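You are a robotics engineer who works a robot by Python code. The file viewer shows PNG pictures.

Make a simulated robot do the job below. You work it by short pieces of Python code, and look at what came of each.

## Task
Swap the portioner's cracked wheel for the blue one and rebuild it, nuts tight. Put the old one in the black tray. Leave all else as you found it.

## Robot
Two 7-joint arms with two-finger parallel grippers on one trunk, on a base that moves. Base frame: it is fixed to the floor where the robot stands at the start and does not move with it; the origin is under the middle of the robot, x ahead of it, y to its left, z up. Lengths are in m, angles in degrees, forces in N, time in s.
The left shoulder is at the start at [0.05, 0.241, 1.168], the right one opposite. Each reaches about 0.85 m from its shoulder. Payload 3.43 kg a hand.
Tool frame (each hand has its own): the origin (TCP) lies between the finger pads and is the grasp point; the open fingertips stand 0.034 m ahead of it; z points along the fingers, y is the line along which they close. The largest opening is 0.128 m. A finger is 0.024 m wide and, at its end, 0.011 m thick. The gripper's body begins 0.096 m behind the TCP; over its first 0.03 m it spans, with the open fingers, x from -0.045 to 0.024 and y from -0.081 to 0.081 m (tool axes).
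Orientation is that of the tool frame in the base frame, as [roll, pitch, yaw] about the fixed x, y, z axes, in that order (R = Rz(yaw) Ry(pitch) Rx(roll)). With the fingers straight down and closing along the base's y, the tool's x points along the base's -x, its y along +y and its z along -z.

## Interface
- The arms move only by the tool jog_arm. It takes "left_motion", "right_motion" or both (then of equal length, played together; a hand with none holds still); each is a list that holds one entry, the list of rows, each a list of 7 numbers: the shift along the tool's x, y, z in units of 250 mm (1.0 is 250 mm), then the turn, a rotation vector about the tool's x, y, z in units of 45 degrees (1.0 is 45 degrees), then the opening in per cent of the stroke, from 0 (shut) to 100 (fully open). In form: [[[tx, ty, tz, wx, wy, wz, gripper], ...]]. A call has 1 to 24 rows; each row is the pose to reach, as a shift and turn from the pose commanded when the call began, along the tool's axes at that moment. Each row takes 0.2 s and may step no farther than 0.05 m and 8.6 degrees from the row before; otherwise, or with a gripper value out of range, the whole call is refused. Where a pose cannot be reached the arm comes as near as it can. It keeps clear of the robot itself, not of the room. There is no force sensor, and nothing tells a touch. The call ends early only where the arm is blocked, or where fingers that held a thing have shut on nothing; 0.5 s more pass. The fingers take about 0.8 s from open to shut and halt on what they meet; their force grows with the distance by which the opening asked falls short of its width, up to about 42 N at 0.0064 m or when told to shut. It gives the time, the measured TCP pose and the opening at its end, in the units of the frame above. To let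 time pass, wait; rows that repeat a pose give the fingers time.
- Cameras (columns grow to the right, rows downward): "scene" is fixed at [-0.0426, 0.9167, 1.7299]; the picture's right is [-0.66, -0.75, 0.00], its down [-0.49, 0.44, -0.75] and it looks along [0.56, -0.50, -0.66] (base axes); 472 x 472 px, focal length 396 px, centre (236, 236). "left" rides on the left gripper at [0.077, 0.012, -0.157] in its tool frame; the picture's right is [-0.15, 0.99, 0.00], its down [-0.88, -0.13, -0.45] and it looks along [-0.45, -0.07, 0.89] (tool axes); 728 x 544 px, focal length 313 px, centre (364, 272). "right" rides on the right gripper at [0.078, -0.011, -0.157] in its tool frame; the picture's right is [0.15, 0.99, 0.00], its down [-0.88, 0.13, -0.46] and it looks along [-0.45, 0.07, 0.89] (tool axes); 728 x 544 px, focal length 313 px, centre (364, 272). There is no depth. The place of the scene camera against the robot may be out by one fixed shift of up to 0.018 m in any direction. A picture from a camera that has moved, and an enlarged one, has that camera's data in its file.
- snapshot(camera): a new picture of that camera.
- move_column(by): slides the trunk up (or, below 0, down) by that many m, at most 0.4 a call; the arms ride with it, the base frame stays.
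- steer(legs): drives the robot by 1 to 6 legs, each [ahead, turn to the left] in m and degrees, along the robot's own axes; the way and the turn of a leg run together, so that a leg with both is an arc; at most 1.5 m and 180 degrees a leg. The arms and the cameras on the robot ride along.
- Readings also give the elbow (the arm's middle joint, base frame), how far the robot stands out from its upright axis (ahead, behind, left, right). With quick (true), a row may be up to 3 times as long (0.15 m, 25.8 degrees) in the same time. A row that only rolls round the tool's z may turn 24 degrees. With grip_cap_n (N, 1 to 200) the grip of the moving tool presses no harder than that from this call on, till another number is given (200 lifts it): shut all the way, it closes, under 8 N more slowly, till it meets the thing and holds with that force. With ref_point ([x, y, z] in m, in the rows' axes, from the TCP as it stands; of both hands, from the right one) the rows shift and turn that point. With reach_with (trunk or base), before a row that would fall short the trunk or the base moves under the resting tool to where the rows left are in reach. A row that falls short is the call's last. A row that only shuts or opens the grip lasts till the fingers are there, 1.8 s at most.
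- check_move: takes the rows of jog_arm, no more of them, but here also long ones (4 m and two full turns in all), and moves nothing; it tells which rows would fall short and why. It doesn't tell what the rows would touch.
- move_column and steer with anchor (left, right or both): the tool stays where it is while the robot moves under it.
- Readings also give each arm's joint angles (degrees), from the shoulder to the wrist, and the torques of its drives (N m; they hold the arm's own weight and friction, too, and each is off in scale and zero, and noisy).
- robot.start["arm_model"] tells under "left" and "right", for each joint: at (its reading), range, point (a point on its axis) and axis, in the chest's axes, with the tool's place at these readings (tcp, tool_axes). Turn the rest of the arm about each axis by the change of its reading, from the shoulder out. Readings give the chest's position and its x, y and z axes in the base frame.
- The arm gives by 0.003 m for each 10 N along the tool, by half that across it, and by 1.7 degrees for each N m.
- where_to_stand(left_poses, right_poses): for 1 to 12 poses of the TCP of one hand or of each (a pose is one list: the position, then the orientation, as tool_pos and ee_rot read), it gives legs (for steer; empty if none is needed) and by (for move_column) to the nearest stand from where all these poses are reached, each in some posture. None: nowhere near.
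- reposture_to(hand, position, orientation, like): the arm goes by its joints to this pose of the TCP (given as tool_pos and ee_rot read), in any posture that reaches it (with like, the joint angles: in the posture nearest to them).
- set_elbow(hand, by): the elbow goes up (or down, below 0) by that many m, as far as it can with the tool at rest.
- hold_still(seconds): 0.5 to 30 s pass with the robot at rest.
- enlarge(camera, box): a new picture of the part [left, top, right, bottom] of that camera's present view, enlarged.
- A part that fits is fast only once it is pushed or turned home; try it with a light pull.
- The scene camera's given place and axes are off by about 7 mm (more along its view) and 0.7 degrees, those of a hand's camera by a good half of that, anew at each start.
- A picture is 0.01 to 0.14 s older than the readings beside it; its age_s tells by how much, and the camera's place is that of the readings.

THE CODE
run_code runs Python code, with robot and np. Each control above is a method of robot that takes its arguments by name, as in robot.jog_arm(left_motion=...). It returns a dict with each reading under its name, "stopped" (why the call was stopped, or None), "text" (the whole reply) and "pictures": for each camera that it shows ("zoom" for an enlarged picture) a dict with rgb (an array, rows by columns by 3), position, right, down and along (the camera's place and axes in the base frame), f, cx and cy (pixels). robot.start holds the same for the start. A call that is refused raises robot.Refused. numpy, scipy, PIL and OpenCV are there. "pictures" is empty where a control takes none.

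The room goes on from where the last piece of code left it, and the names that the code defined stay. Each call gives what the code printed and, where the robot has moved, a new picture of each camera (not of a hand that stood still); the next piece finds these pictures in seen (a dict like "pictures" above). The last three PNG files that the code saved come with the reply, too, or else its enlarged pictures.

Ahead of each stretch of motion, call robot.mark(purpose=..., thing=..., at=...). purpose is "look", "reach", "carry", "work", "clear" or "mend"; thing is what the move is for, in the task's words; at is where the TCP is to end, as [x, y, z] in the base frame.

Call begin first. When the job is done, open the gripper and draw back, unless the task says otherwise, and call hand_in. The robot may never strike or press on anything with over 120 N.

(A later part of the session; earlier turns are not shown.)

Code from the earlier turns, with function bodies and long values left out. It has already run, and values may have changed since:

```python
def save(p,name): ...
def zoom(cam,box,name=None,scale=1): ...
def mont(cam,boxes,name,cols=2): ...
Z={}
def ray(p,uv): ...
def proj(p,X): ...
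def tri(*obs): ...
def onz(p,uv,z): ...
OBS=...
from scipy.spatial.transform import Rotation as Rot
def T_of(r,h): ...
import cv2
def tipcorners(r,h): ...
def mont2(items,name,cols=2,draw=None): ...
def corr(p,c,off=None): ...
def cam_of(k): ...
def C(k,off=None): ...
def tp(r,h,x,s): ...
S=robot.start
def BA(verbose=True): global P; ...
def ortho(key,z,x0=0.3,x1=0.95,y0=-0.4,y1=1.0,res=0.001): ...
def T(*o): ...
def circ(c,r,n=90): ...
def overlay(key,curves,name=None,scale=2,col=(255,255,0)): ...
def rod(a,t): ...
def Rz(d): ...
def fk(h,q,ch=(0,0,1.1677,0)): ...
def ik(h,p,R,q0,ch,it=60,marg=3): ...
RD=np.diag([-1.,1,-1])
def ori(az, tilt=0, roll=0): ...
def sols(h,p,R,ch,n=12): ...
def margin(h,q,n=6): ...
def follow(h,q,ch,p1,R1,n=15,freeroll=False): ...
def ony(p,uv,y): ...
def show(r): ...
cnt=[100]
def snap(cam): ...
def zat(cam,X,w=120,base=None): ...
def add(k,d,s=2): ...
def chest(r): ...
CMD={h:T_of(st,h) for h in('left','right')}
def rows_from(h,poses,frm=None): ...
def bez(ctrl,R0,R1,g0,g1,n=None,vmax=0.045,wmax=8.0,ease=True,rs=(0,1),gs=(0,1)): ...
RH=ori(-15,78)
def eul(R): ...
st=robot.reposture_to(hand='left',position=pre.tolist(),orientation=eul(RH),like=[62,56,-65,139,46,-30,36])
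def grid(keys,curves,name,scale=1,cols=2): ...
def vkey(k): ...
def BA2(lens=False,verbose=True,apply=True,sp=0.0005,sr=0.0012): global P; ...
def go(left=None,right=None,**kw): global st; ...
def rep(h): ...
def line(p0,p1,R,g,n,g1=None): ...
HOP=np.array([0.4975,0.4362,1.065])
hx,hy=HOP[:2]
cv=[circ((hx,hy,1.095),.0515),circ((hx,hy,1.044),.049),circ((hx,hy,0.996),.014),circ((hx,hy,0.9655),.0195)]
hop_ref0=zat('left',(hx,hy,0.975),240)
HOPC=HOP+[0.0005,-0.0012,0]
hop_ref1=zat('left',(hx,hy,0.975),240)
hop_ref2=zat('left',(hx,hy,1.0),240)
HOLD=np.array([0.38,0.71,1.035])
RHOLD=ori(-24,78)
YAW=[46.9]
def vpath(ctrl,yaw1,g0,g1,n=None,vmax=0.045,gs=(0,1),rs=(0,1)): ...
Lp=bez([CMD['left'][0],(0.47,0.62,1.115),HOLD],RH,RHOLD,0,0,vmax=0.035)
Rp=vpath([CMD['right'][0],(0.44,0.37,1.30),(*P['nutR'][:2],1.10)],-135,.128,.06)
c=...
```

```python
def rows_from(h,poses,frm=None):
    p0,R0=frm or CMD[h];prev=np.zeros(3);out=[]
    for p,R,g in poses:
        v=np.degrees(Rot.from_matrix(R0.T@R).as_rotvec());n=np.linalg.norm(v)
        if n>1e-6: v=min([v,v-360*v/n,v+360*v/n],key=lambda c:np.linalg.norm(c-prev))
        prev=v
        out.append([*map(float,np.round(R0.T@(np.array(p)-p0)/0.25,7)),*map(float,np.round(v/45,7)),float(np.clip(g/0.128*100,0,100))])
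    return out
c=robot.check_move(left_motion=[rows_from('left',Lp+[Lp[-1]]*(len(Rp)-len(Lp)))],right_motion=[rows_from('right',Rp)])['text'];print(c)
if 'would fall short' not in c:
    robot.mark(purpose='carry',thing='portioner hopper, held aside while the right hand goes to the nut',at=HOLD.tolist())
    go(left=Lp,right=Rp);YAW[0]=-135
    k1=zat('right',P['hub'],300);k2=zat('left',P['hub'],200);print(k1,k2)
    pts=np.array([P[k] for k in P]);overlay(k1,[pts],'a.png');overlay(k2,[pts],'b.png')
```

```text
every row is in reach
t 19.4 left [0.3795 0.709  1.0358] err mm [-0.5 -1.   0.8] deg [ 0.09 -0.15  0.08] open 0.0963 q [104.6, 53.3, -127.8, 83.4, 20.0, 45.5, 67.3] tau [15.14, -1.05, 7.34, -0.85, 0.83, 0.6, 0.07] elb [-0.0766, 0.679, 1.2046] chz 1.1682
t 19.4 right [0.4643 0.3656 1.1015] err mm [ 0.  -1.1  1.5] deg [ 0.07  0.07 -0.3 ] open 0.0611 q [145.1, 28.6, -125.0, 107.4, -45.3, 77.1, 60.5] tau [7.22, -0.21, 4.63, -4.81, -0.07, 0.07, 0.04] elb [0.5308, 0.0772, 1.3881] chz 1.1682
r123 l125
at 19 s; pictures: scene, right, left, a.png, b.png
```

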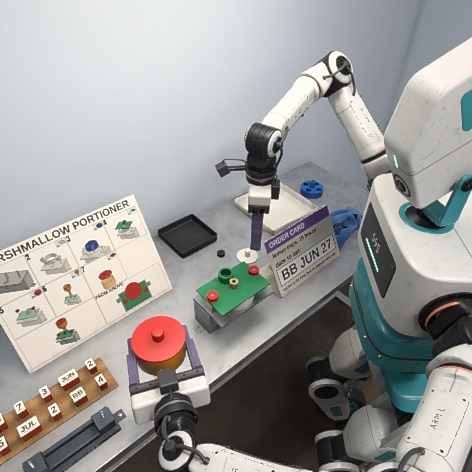

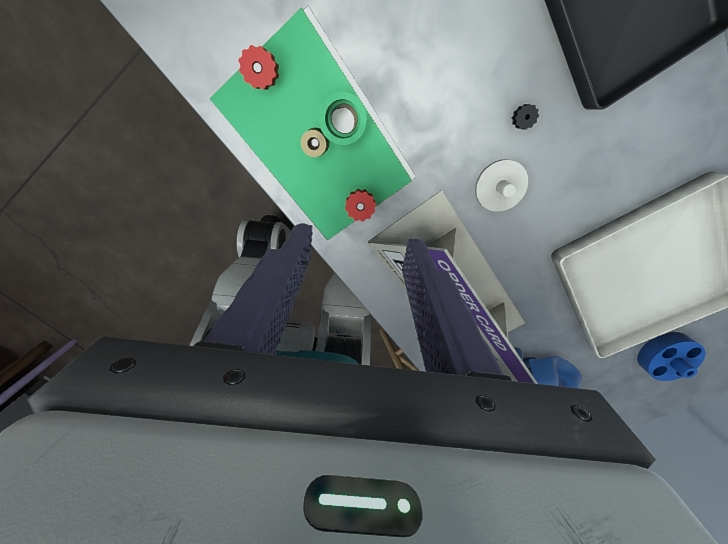

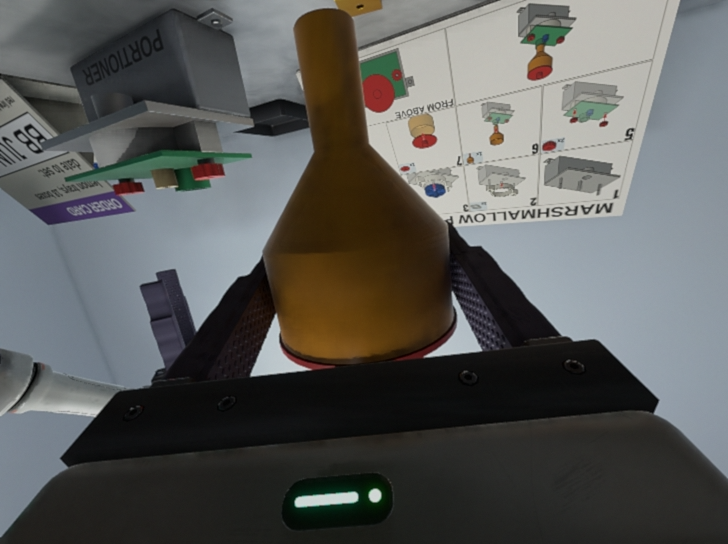

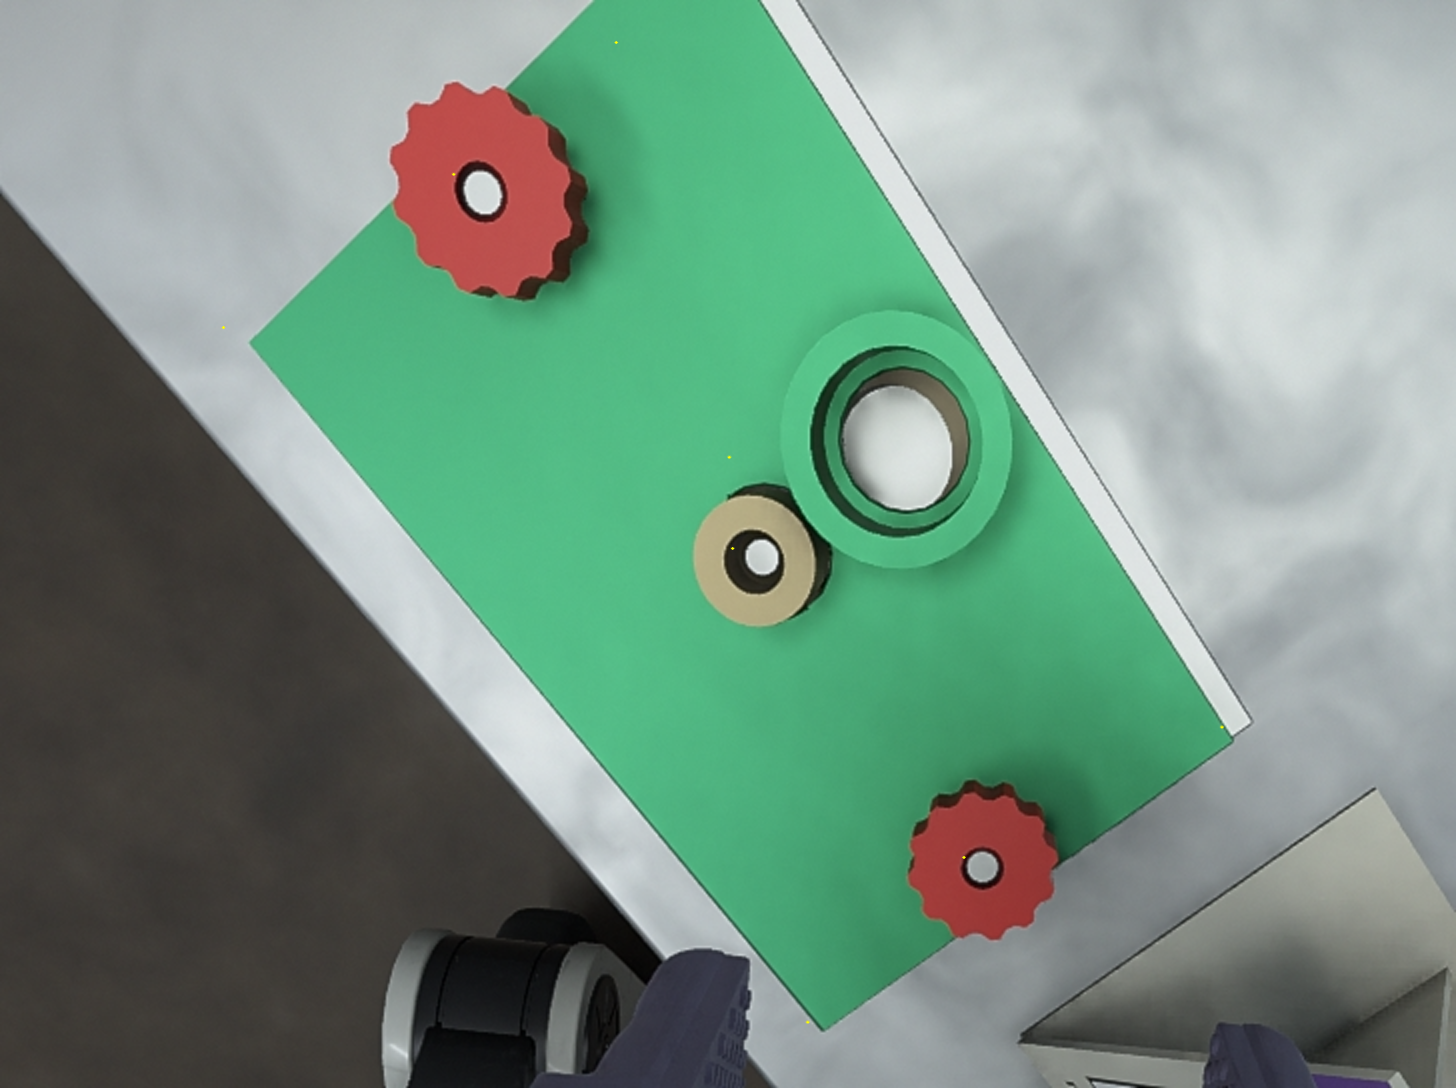

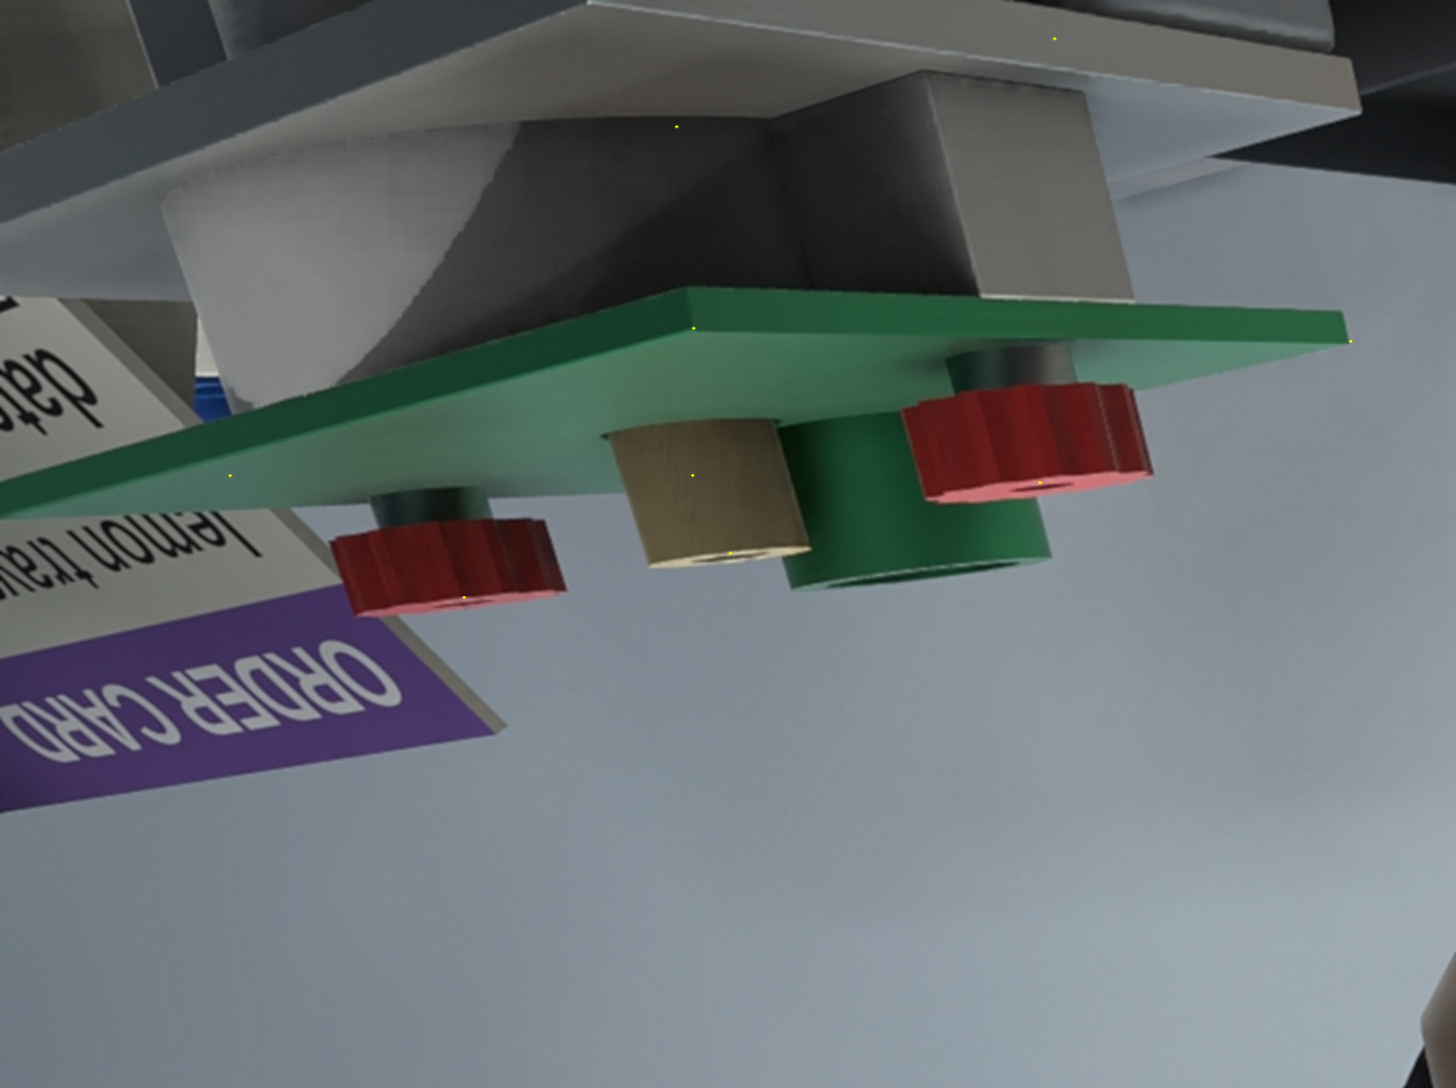

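```python
add('r123',dict(nutR=(982.5,868),nutL=(481,191.5),hub=(754,562),cFL=(249,342),cFR=(823,1032),cBR=(1234,740)))
add('l125',dict(nutR=(462,602),nutL=(1040,486),hub=(730,556),cFL=(694,328),cBL=(1350,342)))
OBS['sock']=[('r123',(896/2,441/2)),('l125',(921/2,572/2))]
BA2()
kb=zat('right',P['blue'],120);kb2=zat('scene',P['blue'],78);print(kb,kb2)
grid([kb,kb2],[P['blue']],'a.png');print(proj(C(kb),P['blue']),proj(C(kb2),P['blue']))
ref_nR=zat('left',P['nutR'],120);ref_nL=zat('left',P['nutL'],120)
def nutc(c): return [circ(c,.015,40),circ(c-[0,0,.012],.015,40),circ(c-[0,0,.018],.008,30)]
grid([ref_nR,ref_nL],nutc(P['nutR'])+nutc(P['nutL']),'b.png')
```

```text
cost 42.77452962100473 lens [ 0.  0.  0.  0. -0. -0.] [0. 0. 0. 0. 0. 0.]
scene [ 5.7776  5.9308 13.0747] [ 0.3932  1.1204 -0.8896]
left [ 1.344  -4.5472 -2.9285] [-0.5267  0.6092 -0.426 ]
right [ 5.9941 -1.6667 -0.4917] [ 0.0307 -0.25    0.0687]
 view left [-0.0298  0.7022  1.4196] [0.02 0.08 0.08] [-0.03  0.04  0.  ]
 view left [0.2194 0.5239 1.0571] [-1.39 -0.26 -0.46] [ 0.03 -0.07 -0.06]
 view left [0.2288 0.7889 0.9932] [-0.12 -0.25  0.02] [0.04 0.02 0.02]
 view left [0.2952 0.4588 1.4204] [-0.01  0.8  -0.12] [-0.08 -0.05 -0.  ]
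 view right [ 0.2279 -0.0029  1.4873] [ 0.16  0.39 -0.1 ] [-0.06  0.05  0.05]
 view right [0.2609 0.3372 1.4885] [-0.21 -0.06  0.14] [ 0.   -0.06 -0.03]
 view right [0.5125 0.4279 1.2572] [-1.35 -0.47 -0.37] [ 0.07 -0.08 -0.03]
known [9.4 8.1 1.1 3.9 6.4 5.  0.6 2.2 2.7 3.  2.9 4. ]
nutR [0.4647 0.3653 0.9595] sd [0.5 0.5 0.6] res [0.7 0.4 0.9 0.1 0.5 0.7 0.5]
nutL [0.4672 0.5054 0.9594] sd [0.6 0.5 0.5] res [0.1 0.3 0.6 0.2 1.1 0.9 1.  0.6]
hub [0.4661 0.4353 0.9607] sd [0.6 0.5 0.5] res [0.3 0.2 0.6 0.3 0.7 0.9 0.6 0.3]
cFR [0.4112 0.3534 0.9415] sd [0.5 0.5 0.6] res [1.2 0.4 0.3 0.7 0.3 0.6]
cFL [0.4138 0.5191 0.9414] sd [0.6 0.5 0.5] res [0.4 0.5 2.3 0.5 0.3 0.2 0.4]
cBL [0.5214 0.5174 0.9413] sd [0.7 0.5 0.6] res [0.2 0.8 0.4 0.4 0.5]
cBR [0.5187 0.3513 0.9406] sd [0.7 0.6 1. ] res [0.4 0.8 0.7 0.9]
knob [0.4981 0.4354 1.1151] sd [0.5 0.5 0.6] res [0.5 1.2 1.  0.9]
screwL [0.4923 0.537  0.8258] sd [1.  0.6 1.1] res [0.4 0.2 0.5]
wknob [0.612  0.242  0.8499] sd [0.9 0.7 1.1] res [0.5 0.3 0.6]
blue [ 0.7161 -0.2057  0.8733] sd [2.4 1.8 2.7] res [0.5 0.6]
bnut [0.6704 0.3054 0.837 ] sd [1.4 0.8 1.8] res [0.2 0.2]
sock [0.499  0.4346 0.9652] sd [0.6 0.6 0.7] res [1.1 1.1]
r127 s129
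[505.5285 273.854 ] [238.9021 237.3596]
at 19 s; pictures: a.png, b.png
```

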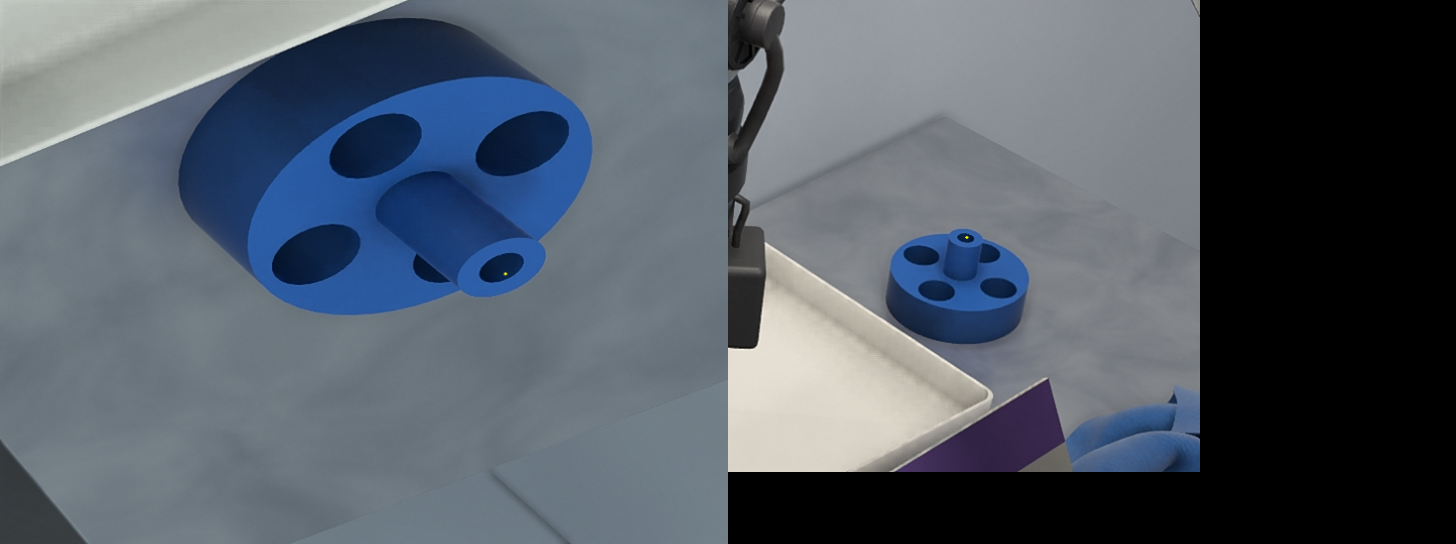

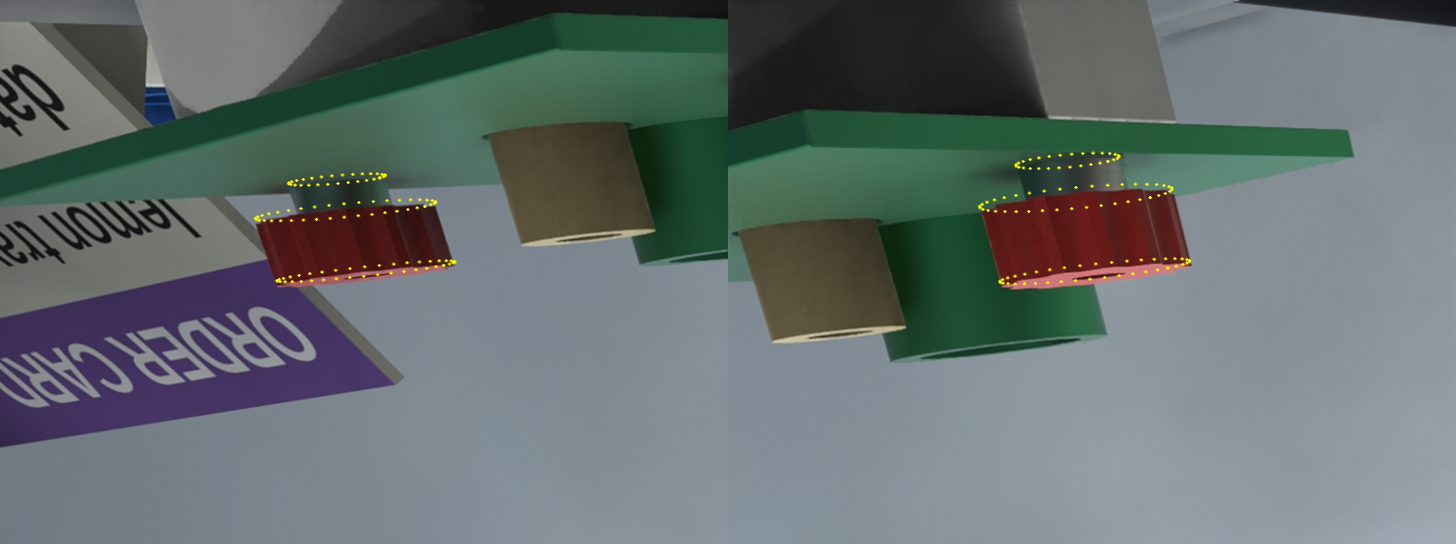

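```python
add('r127',dict(blue=(501.5,267)),1)
def samp(k,X):
    uv=proj(C(k),X).astype(np.float32)
    return cv2.remap(np.asarray(Z[k]['rgb']).astype(np.float32),uv[...,0]-0.5,uv[...,1]-0.5,cv2.INTER_LINEAR)
def topview(k,c,z,half=0.025,res=0.0001):
    s=np.arange(half,-half-1e-9,-res);X,Y=np.meshgrid(c[0]+s,c[1]+s,indexing='ij')
    return samp(k,np.stack([X,Y,np.full_like(X,z)],-1)),X,Y
def nutfit(k,c,z):
    im,X,Y=topview(k,c,z)
    red=(im[...,0]>1.6*im[...,1])&(im[...,0]>1.5*im[...,2]);th=0.78*np.percentile(im[...,0][red],70)
    m=(red&(im[...,0]>th)).astype(np.uint8)
    cs,hi=cv2.findContours(m,cv2.RETR_CCOMP,cv2.CHAIN_APPROX_NONE)
    i=int(np.argmax([cv2.contourArea(c_) for c_ in cs]));ho=max([cs[j] for j in range(len(cs)) if hi[0][j][3]==i],key=cv2.contourArea)
    (u,v),(a,b),_=cv2.fitEllipse(ho);cen=np.array([X[0,0]-v*1e-4,Y[0,0]-u*1e-4,z])
    o=cs[i][:,0,:];d=np.stack([X[o[:,1],o[:,0]]-cen[0],Y[o[:,1],o[:,0]]-cen[1]],1);r=np.linalg.norm(d,axis=1);an=np.arctan2(d[:,1],d[:,0])
    ok=(r>0.012)&(r<0.017);F=((r[ok]-r[ok].mean())*np.exp(12j*an[ok])).mean()
    return cen,round(np.degrees(np.angle(F))/12%30,1),round(abs(F)*1000,2),round((a+b)/20,2),round(np.percentile(r,95)*1000,2)
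fR=nutfit('r123',P['nutR'],0.960);fL=nutfit('r123',P['nutL'],0.960);print(fR,fL,nutfit('r102',P['nutR'],0.960),nutfit('r102',P['nutL'],0.960))
def yaw_for(ph,near): return near+((ph+15-near+15)%30-15)
y0=yaw_for(fR[1],-226);print(y0)
NR=np.array([0.4643,0.3650,0.9795])
robot.mark(purpose='reach',thing='right nut',at=NR.tolist())
go(right=vpath([CMD['right'][0],NR+[0,0.0005,0]],y0,.06,.046,vmax=0.02));YAW[0]=y0
def intool(X,h='right'):
    p,R=T_of(st,h);return R.T@(np.array(X)-p)
def look(c,name='a.png',curves=(),w=160,wl=120):
    k1=zat('right',c,w);k2=zat('left',c,wl);grid([k1,k2],list(curves),name);return k1,k2
k1,k2=look(P['nutR'],curves=[tipcorners(st,'right')]);f=nutfit(k1,P['nutR'],0.960);print(k1,k2,f,intool(f[0]))
```

```text
(array([0.4658, 0.3633, 0.96  ]), np.float64(2.6), np.float64(0.38), 8.81, np.float64(14.88)) (array([0.4683, 0.503 , 0.96  ]), np.float64(2.6), np.float64(0.38), 8.77, np.float64(14.93)) (array([0.464 , 0.3658, 0.96  ]), np.float64(2.7), np.float64(0.38), 8.81, np.float64(15.05)) (array([0.4664, 0.506 , 0.96  ]), np.float64(2.8), np.float64(0.38), 8.83, np.float64(15.0))
-222.39999999999998
t 22.1 right [0.4638 0.3654 0.9792] err mm [-0.5 -0.1 -0.3] deg [-0.07 -0.07 -0.  ] open 0.0463 q [135.7, 25.2, -134.2, 116.2, -57.1, 58.3, 154.4] tau [7.95, 0.1, 4.26, -3.58, -0.08, 0.07, 0.0] elb [0.5444, 0.1188, 1.363] chz 1.1686
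r135 l137 (array([0.4629, 0.3644, 0.96  ]), np.float64(2.7), np.float64(0.39), 8.78, np.float64(15.04)) [-0.0001  0.0014  0.0192]
at 22 s; pictures: scene, right, a.png
```

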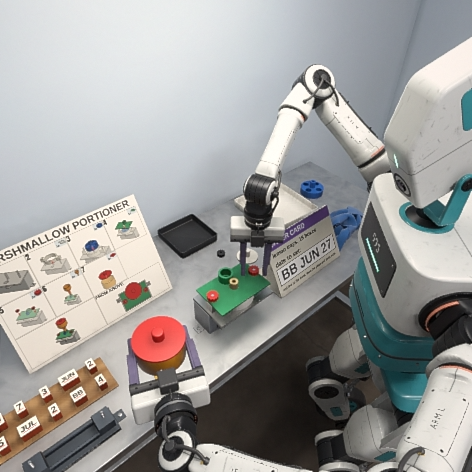

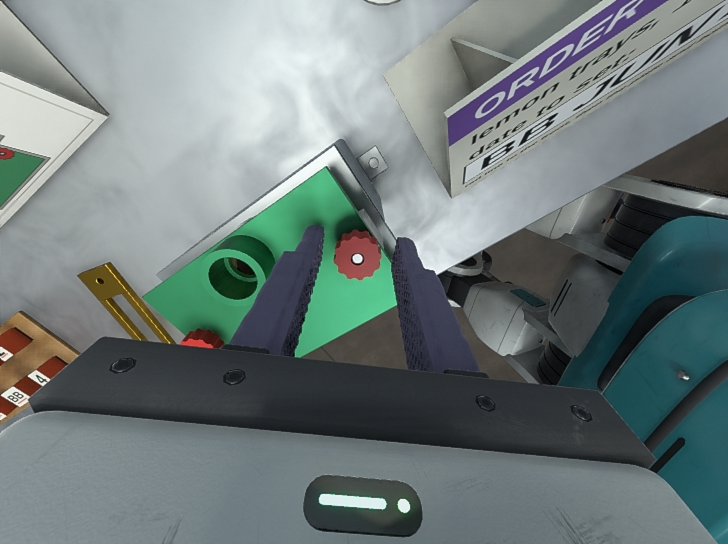

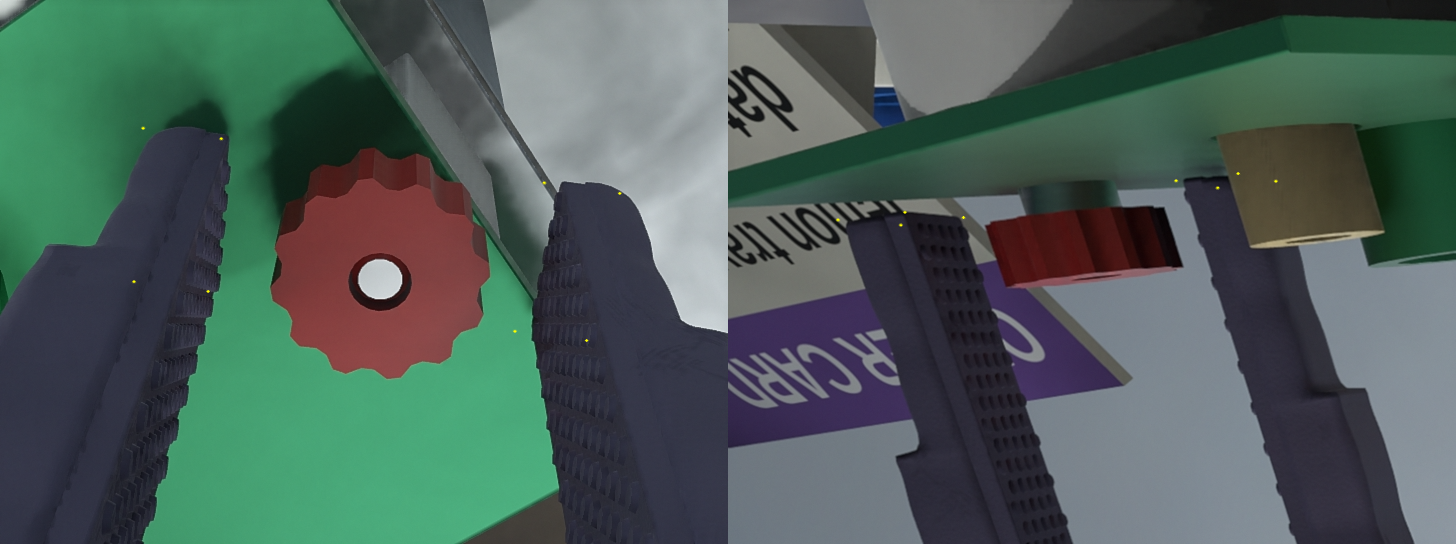

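```python
p,R=T_of(st,'right');print('cam in tool',R.T@(Z['r135']['position']-p),R.T@Z['r135']['along'])
p,R=T_of(S,'right');print('cam in tool',R.T@(Z['r0']['position']-p),R.T@Z['r0']['along'])
ST135=st
def turn(dyaw,dz,g,step=23.5,first=(),last=(),dxy=(0,0)):
    p0=CMD['right'][0].copy();y0=YAW[0];tot=abs(dyaw);rest=tot-sum(first)-sum(last);n=int(np.ceil(rest/step-1e-9))
    s=np.cumsum(list(first)+([rest/n]*n if n else [])+list(last))/tot
    YAW[0]=y0+dyaw
    return [(p0+np.array([*dxy,dz])*u,ori(y0+dyaw*u),g) for u in s]
robot.mark(purpose='work',thing='right nut',at=NR.tolist())
go(right=[(CMD['right'][0],CMD['right'][1],0)],grip_cap_n=200)
kA=look(P['nutR'],'a.png');f=nutfit(kA[0],P['nutR'],0.960);print(f,intool(f[0]))
rows=turn(120,0.001,0,first=(6,12))
try: go(right=rows)
except robot.Refused as e:
    print('refused',e);YAW[0]-=120;go(right=turn(120,0.0,0,first=(6,12)))
kB=look(P['nutR'],'b.png');f=nutfit(kB[0],P['nutR'],0.961);print(f,intool(f[0]),st['left_opening'])
```

```text
cam in tool [ 0.0784 -0.0112 -0.1571] [-0.4514  0.0659  0.8899]
cam in tool [ 0.0768 -0.0132 -0.156 ] [-0.4491  0.066   0.891 ]
t 23.3 right [0.464  0.3657 0.9794] err mm [-0.3  0.2 -0.1] deg [ 0.01 -0.14  0.  ] open 0.0289 q [135.8, 25.2, -134.1, 116.2, -57.1, 58.3, 154.4] tau [7.45, -0.72, 4.21, -2.18, 0.41, 0.3, 0.04] elb [0.5444, 0.1188, 1.363] chz 1.1686
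(array([0.4628, 0.3645, 0.96  ]), np.float64(2.9), np.float64(0.25), 8.79, np.float64(17.2)) [-0.0001  0.0018  0.0194]
t 25.1 right [0.4628 0.3661 0.9793] err mm [-1.5  0.6 -1.2] deg [ 0.2  -0.04  0.1 ] open 0.0289 q [120.4, 34.6, -115.4, 116.2, -70.4, 73.4, 42.4] tau [9.01, -0.64, 6.32, -2.26, 0.27, 0.5, -0.01] elb [0.5912, 0.1048, 1.2988] chz 1.1681
(array([0.4637, 0.37  , 0.961 ]), np.float64(23.0), np.float64(0.37), 0.26, np.float64(19.64)) [0.0039 0.     0.0183] 0.0963
at 25 s; pictures: scene, right, a.png, b.png
```

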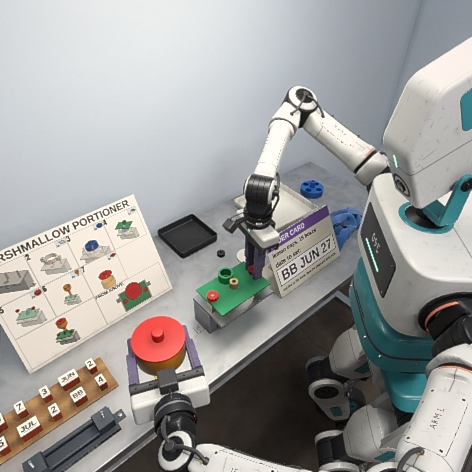

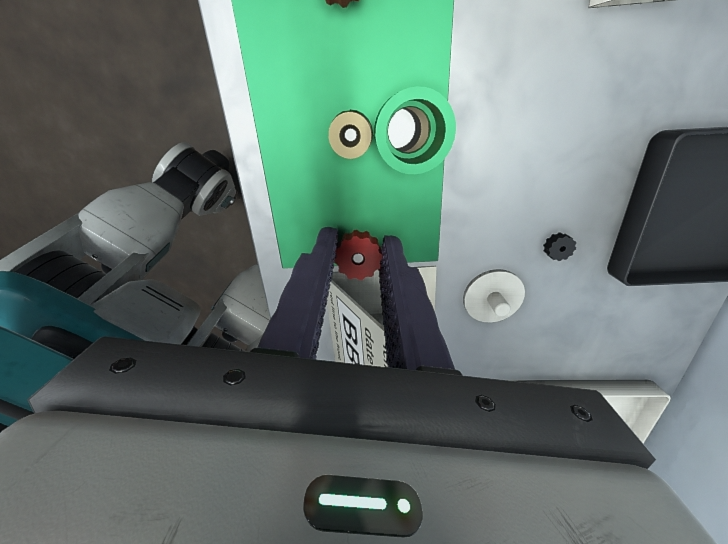

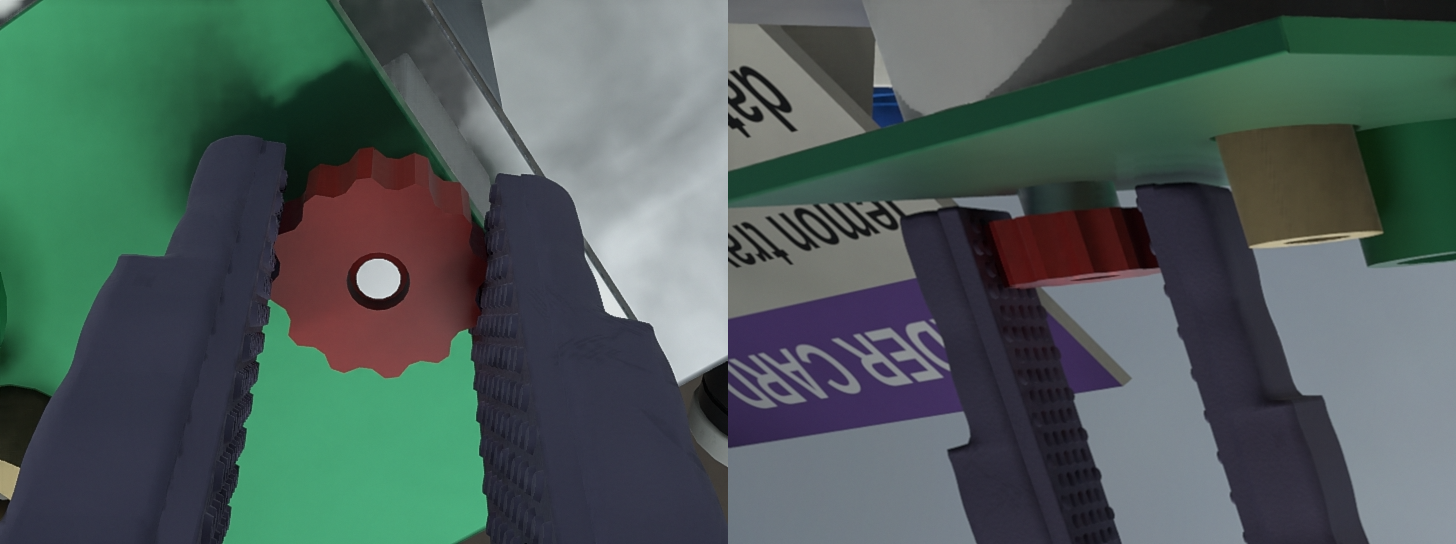

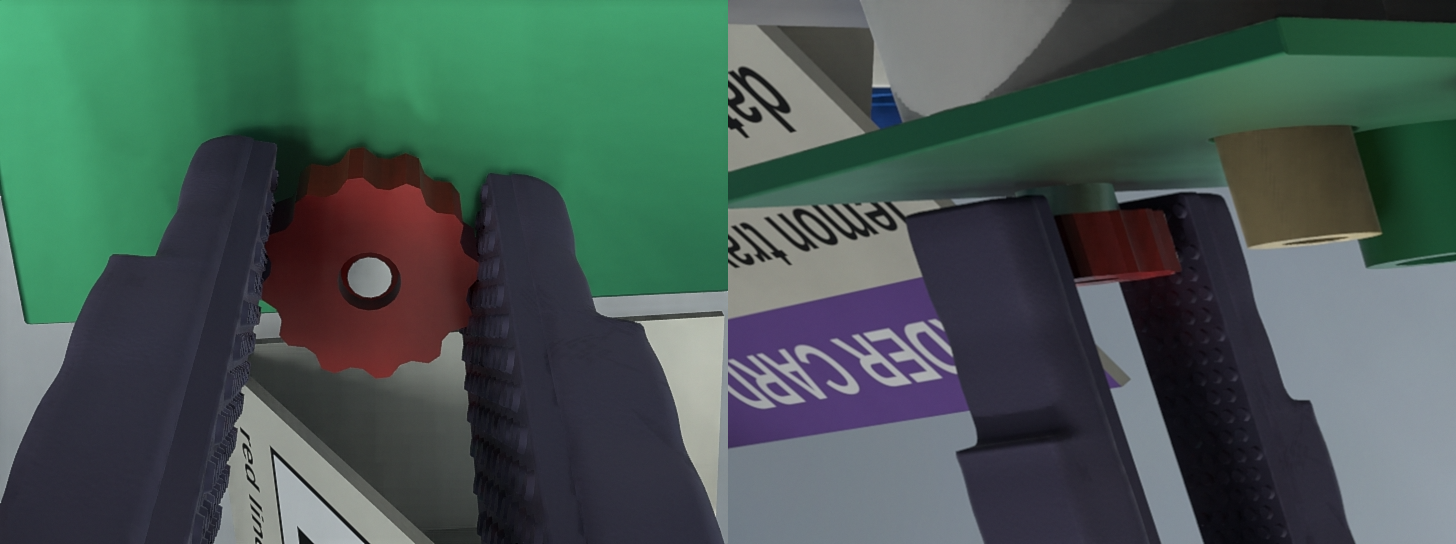

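```python
def boxof(k):
    p=Z[k];s=p['f']/312.6;l=364-p['cx']/s;t=272-p['cy']/s;return [round(l),round(t),round(l+728/s),round(t+544/s)]
print(boxof(ref_nR),boxof(ref_nL),boxof(kA[0]),boxof(kB[0]),boxof(kA[1]),boxof(kB[1]))
def zb(cam,box):
    cnt[0]+=1;k=cam[0]+str(cnt[0]);Z[k]=zoom(cam,box)
    if cam!='scene': Z[k]['tool']=T_of(st,cam)
    return k
def fixbox(k,w=120):
    b=boxof(k);return [b[0],b[1],b[0]+w,b[1]+w*3//4]
BX={'R':fixbox(ref_nR),'L':fixbox(ref_nL)};BH=[298,212,418,302]
def look2(side,name=None):
    k=(zb('right',BH),zb('left',BX[side]))
    if name: grid(k,[],name)
    return k
kB=look2('R','a.png')
print(st['text'].split('right joints allow')[1].split('\n')[0])
go(right=turn(210,0.0008,0,first=(12,),last=(12,)))
kC=look2('R','b.png');print(st['text'].split('right joints allow')[1].split('\n')[0])
for k in kB+kC:
    p,R=Z[k]['tool'];print(k,R.T@(Z[k]['position']-p),R.T@Z[k]['along'],R.T@Z[k]['right'],p)
```

```text
[70, 148, 190, 238] [149, 132, 269, 222] [275, 197, 435, 317] [277, 197, 437, 317] [70, 148, 190, 238] [70, 148, 190, 238]
 a turn about the tool's z of: [150.0, -220.0]
t 27.5 right [0.4646 0.3659 0.9802] err mm [ 0.3  0.4 -1.1] deg [-0.22  0.03  0.2 ] open 0.0289 q [105.8, 38.2, -98.6, 116.0, -78.2, 86.0, -164.4] tau [9.62, 0.51, 7.35, -1.76, -0.16, 0.32, 0.01] elb [0.6097, 0.1032, 1.2349] chz 1.167
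 a turn about the tool's z of: [360.0, -10.0]
r146 [ 0.0768 -0.0109 -0.1573] [-0.4495  0.0675  0.8907] [ 0.1456  0.9893 -0.0015] [0.4628 0.3661 0.9793]
l147 [ 0.0786  0.0118 -0.1571] [-0.4524 -0.0676  0.8892] [-0.1457  0.9893  0.001 ] [0.3792 0.7089 1.0368]
r148 [ 0.0779 -0.0107 -0.1577] [-0.4514  0.0674  0.8898] [ 0.1471  0.9891 -0.0004] [0.4646 0.3659 0.9802]
l149 [ 0.0786  0.0118 -0.1572] [-0.4525 -0.0677  0.8892] [-0.1459  0.9893  0.001 ] [0.3791 0.7086 1.0371]
at 27 s; pictures: scene, right, a.png, b.png
```

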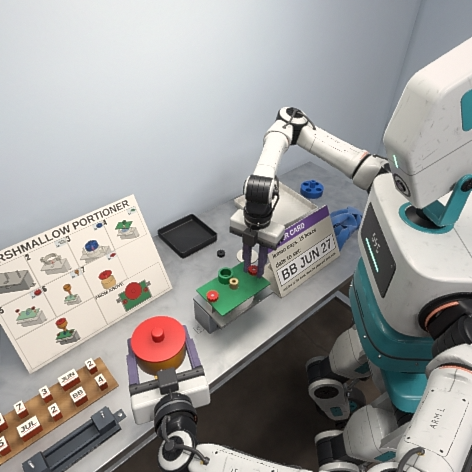

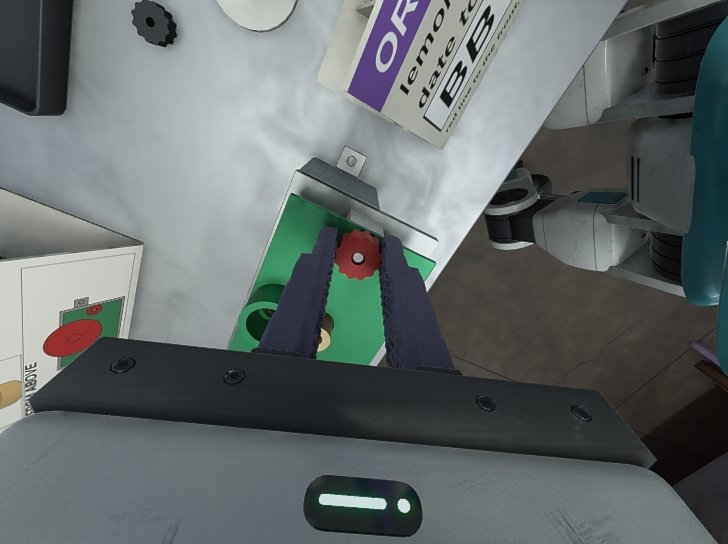

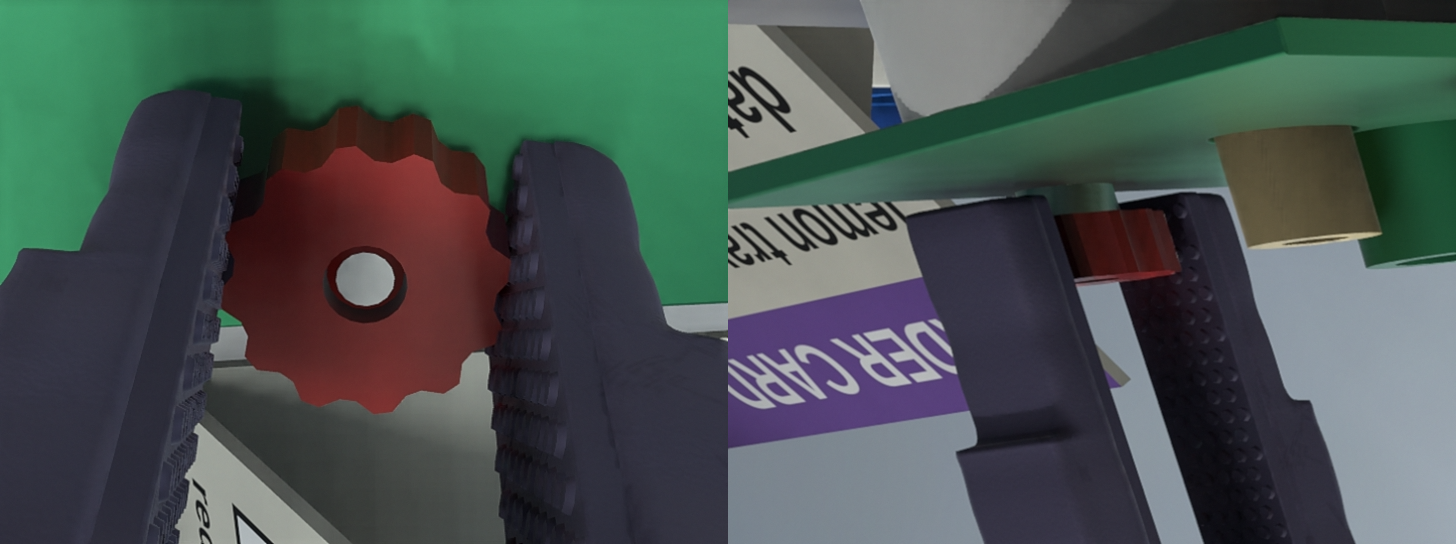

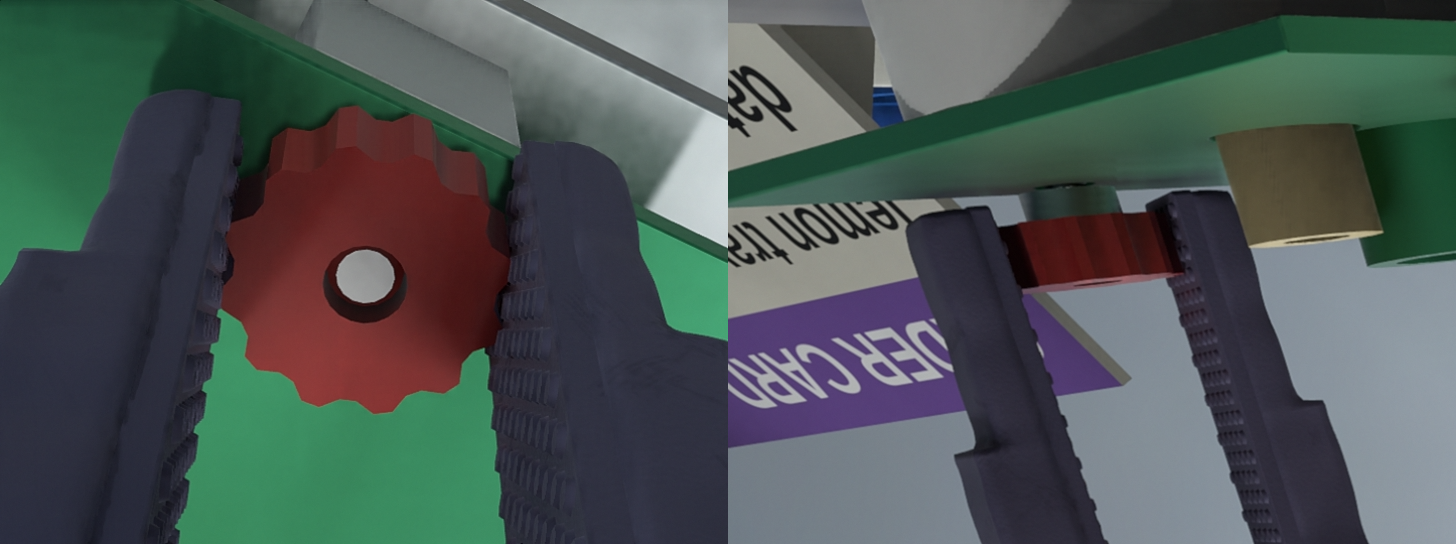

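```python
REF={'R':ref_nR,'L':ref_nL}
def gray(k): return np.asarray(Z[k]['rgb']).astype(np.float32).mean(2)
def sideh(k,side):
    def edges(k):
        im=cv2.GaussianBlur(np.asarray(Z[k]['rgb']).astype(np.float32),(0,0),1.0)
        red=(im[...,0]-im[...,1])/(im[...,0]+im[...,1]+10)>0.12
        grn=(im[...,1]-im[...,0])/(im[...,0]+im[...,1]+10)>0.13
        a=[np.nonzero(red[:,c])[0].max() for c in range(365,395) if red[:,c].any()]
        cols=range(580,720) if side=='R' else range(460,600)
        b=[np.nonzero(grn[:,c])[0].min() for c in cols if grn[:,c].any()]
        return (np.mean(a) if a else np.nan),np.mean(b)
    a,b=edges(k);a0,b0=edges(REF[side]);c=P['nut'+side]
    d=proj(C(REF[side]),c+[0,0,.001])-proj(C(REF[side]),c);s=d[1]+0.11*d[0]
    return ((a-a0)-(b-b0))/s
print(sideh(kB[1],'R'),sideh(kC[1],'R'))
PITCH=0.00125;TOT={'R':330,'L':0};H={'R':[(330,sideh(kC[1],'R'))],'L':[]}
NXY={'R':np.array([0.4640,0.3657])};Z0=0.9795
def regrip(side,dyaw,z):
    p=CMD['right'][0]
    rows=[(p,CMD['right'][1],0.041)]+turn(dyaw,z-p[2],0.041,step=23.8,dxy=NXY[side]-p[:2])
    go(right=rows+[(rows[-1][0],rows[-1][1],0.041),(rows[-1][0],rows[-1][1],0)])
def unscrew(side,nmax,first_regrip=True):
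    for i in range(nmax):
        if i or first_regrip: regrip(side,-330,Z0+TOT[side]/360*PITCH)
        assert 0.027<st['right_opening']<0.031
        go(right=turn(330,330/360*PITCH+0.002,0,first=(12,),last=(12,),step=23.8));TOT[side]+=330
        k=look2(side,'a.png');h=sideh(k[1],side);H[side].append((TOT[side],h));print('== total',TOT[side],'rise',round(h,2),'expected',round(TOT[side]/360*PITCH*1000,2),k)
        if not abs(h-TOT[side]/360*PITCH*1000)<0.8: break
unscrew('R',2)
```

```text
-11.935681020244985 -0.6563437022077124
t 31.9 right [0.4643 0.3641 0.9807] err mm [ 0.3 -1.6  0.1] deg [ 0.13  0.15 -0.1 ] open 0.0282 q [132.7, 28.1, -130.0, 116.0, -60.3, 62.0, 156.4] tau [7.9, -0.35, 4.41, -3.32, -0.2, -0.09, 0.04] elb [0.5596, 0.1114, 1.3491] chz 1.1674
t 35.3 right [0.4655 0.3647 0.9825] err mm [ 1.5 -1.  -1.3] deg [-0.06 -0.13  0.1 ] open 0.0279 q [106.1, 38.1, -98.4, 116.0, -77.9, 86.2, -164.1] tau [9.46, -1.39, 8.09, -2.32, -0.09, -0.48, 0.0] elb [0.6114, 0.1041, 1.2358] chz 1.1667
== total 660 rise 0.34 expected 2.29 ('r150', 'l151')
at 35 s; pictures: scene, a.png
```

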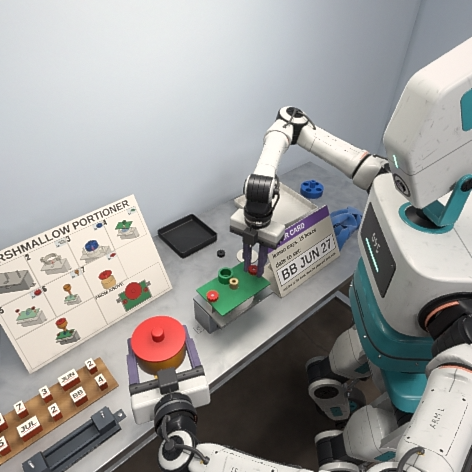

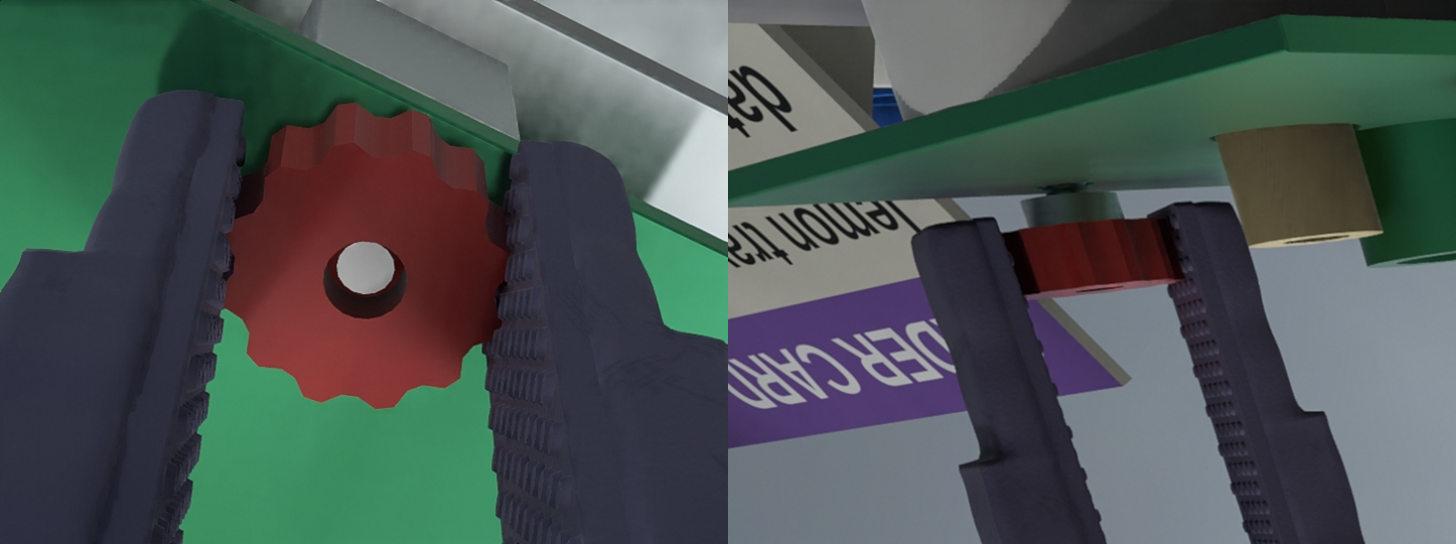

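```python
for k in(ref_nR,kC[1],'l151'):
    im=np.asarray(Z[k]['rgb']).astype(float)
    pr=im[:,360:375].mean(1);d=pr[:,0]-pr[:,1]
    print(k,d[200:230].round().astype(int),d[272:300].round().astype(int))
    pr=im[:,640:650].mean(1);print((pr[10:35,1]-pr[10:35,0]).round())
```

```text
l131 [-14 -14 -14 -14 -12  -7   6  24  39  46  48  48  48  48  47  47  47  47  47  47  47  46  46  46  46  47  47  47  46  46] [ 68  69  65  58  54  58  62  57  38  14  -3  -9 -10 -10 -10 -10 -10 -10 -10 -10 -10 -10 -10 -10 -10 -10 -10 -10]
[ 1.  2.  2.  2.  4. 12. 25. 37. 45. 48. 49. 49. 49. 48. 48. 48. 48. 48. 48. 48. 48. 48. 48. 48. 48.]
l149 [-12 -12 -12 -12 -12 -12 -13 -13 -12 -11 -11 -10  -7   1  15  29  38  42  43  44  44  44  44  43  43  43  43  44  44  44] [ 50  50  50  51  50  48  45  42  41  39  35  32  33  35  30  17   2  -7 -10 -10 -10 -10 -10 -10 -10 -10 -10 -10]
[ 1.  1.  1.  1.  1.  2.  4. 11. 24. 36. 44. 48. 49. 49. 49. 49. 49. 49. 49. 49. 48. 49. 49. 49. 49.]
l151 [-10 -11 -11 -11 -11 -11 -11 -11 -10 -10 -10 -11 -10 -10 -10 -10 -10  -9  -6   1  13  28  38  42  43  42  43  42  42  41] [ 46  47  47  48  48  48  49  49  48  48  48  47  47  47  48  45  38  30  27  26  22  12   1  -7 -10 -10 -10 -10]
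[ 1.  1.  1.  1.  1.  2.  6. 16. 29. 39. 44. 46. 47. 47. 47. 46. 47. 47. 47. 46. 47. 47. 47. 46. 46.]
at 35 s; pictures: none, as the robot has not moved
```

```python
def cross(d,lo,hi):
    d=d[lo:hi];i=int(np.argmax(np.convolve(np.gradient(d),np.ones(3),'same')));g=np.gradient(d)[max(i-4,0):i+5].clip(0)
    return lo+(g*np.arange(max(i-4,0),max(i-4,0)+len(g))).sum()/g.sum()
def sideh(k,side):
    def edges(k):
        im=np.asarray(Z[k]['rgb']).astype(float);d=im[...,0]-im[...,1]
        c=(630,660) if side=='R' else (500,530)
        return cross(d[:,335:365].mean(1),170,400),cross(-d[:,c[0]:c[1]].mean(1),*((0,35) if side=='R' else (100,138)))
    a,b=edges(k);a0,b0=edges(REF[side]);c=P['nut'+side]
    d=proj(C(REF[side]),c+[0,0,.001])-proj(C(REF[side]),c);s=d[1]+0.11*d[0]
    return ((a-a0)-(b-b0))/s
print(sideh('l149','R'),sideh('l151','R'))
assert abs(sideh('l151','R')-2.29)<0.6
unscrew('R',4)
```

```text
1.0389013703978747 2.309363380950746
t 39.9 right [0.4655 0.365  0.9826] err mm [ 1.5 -0.7  0.8] deg [ 0.22 -0.06  0.1 ] open 0.0269 q [132.4, 28.5, -129.2, 116.2, -60.9, 62.6, 156.8] tau [7.71, -0.95, 4.43, -2.41, 0.11, 0.04, 0.07] elb [0.5589, 0.1088, 1.3467] chz 1.1673
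Traceback (most recent call last):
  File "code31", line 15, in <module>
    unscrew('R',4)
    ~~~~~~~^^^^^^^
  File "code29", line 26, in unscrew
    assert 0.027<st['right_opening']<0.031
           ^^^^^^^^^^^^^^^^^^^^^^^^^^^^^^^
AssertionError
at 40 s; pictures: scene, right
```

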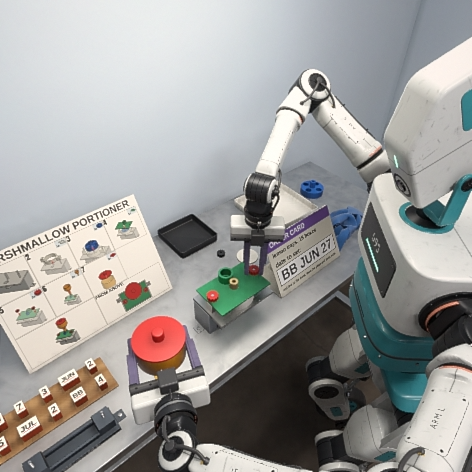

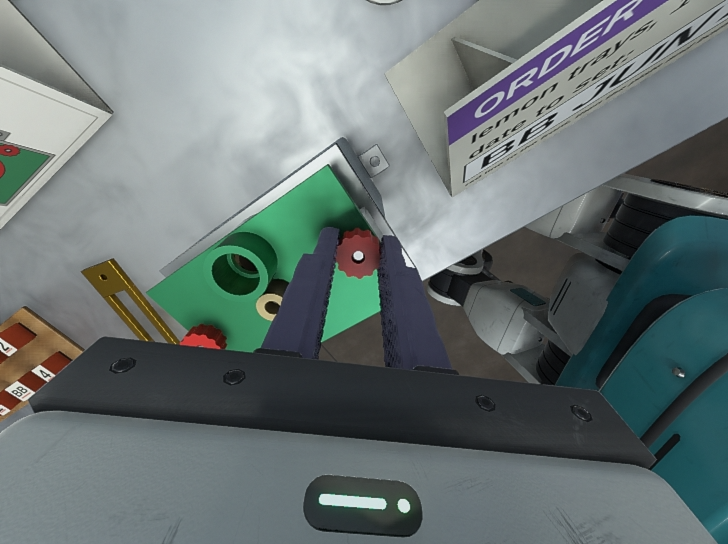

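```python
k=look2('R','a.png');print(k,sideh(k[1],'R'))
```

```text
('r152', 'l153') 2.2547421665867162
at 40 s; pictures: a.png
```

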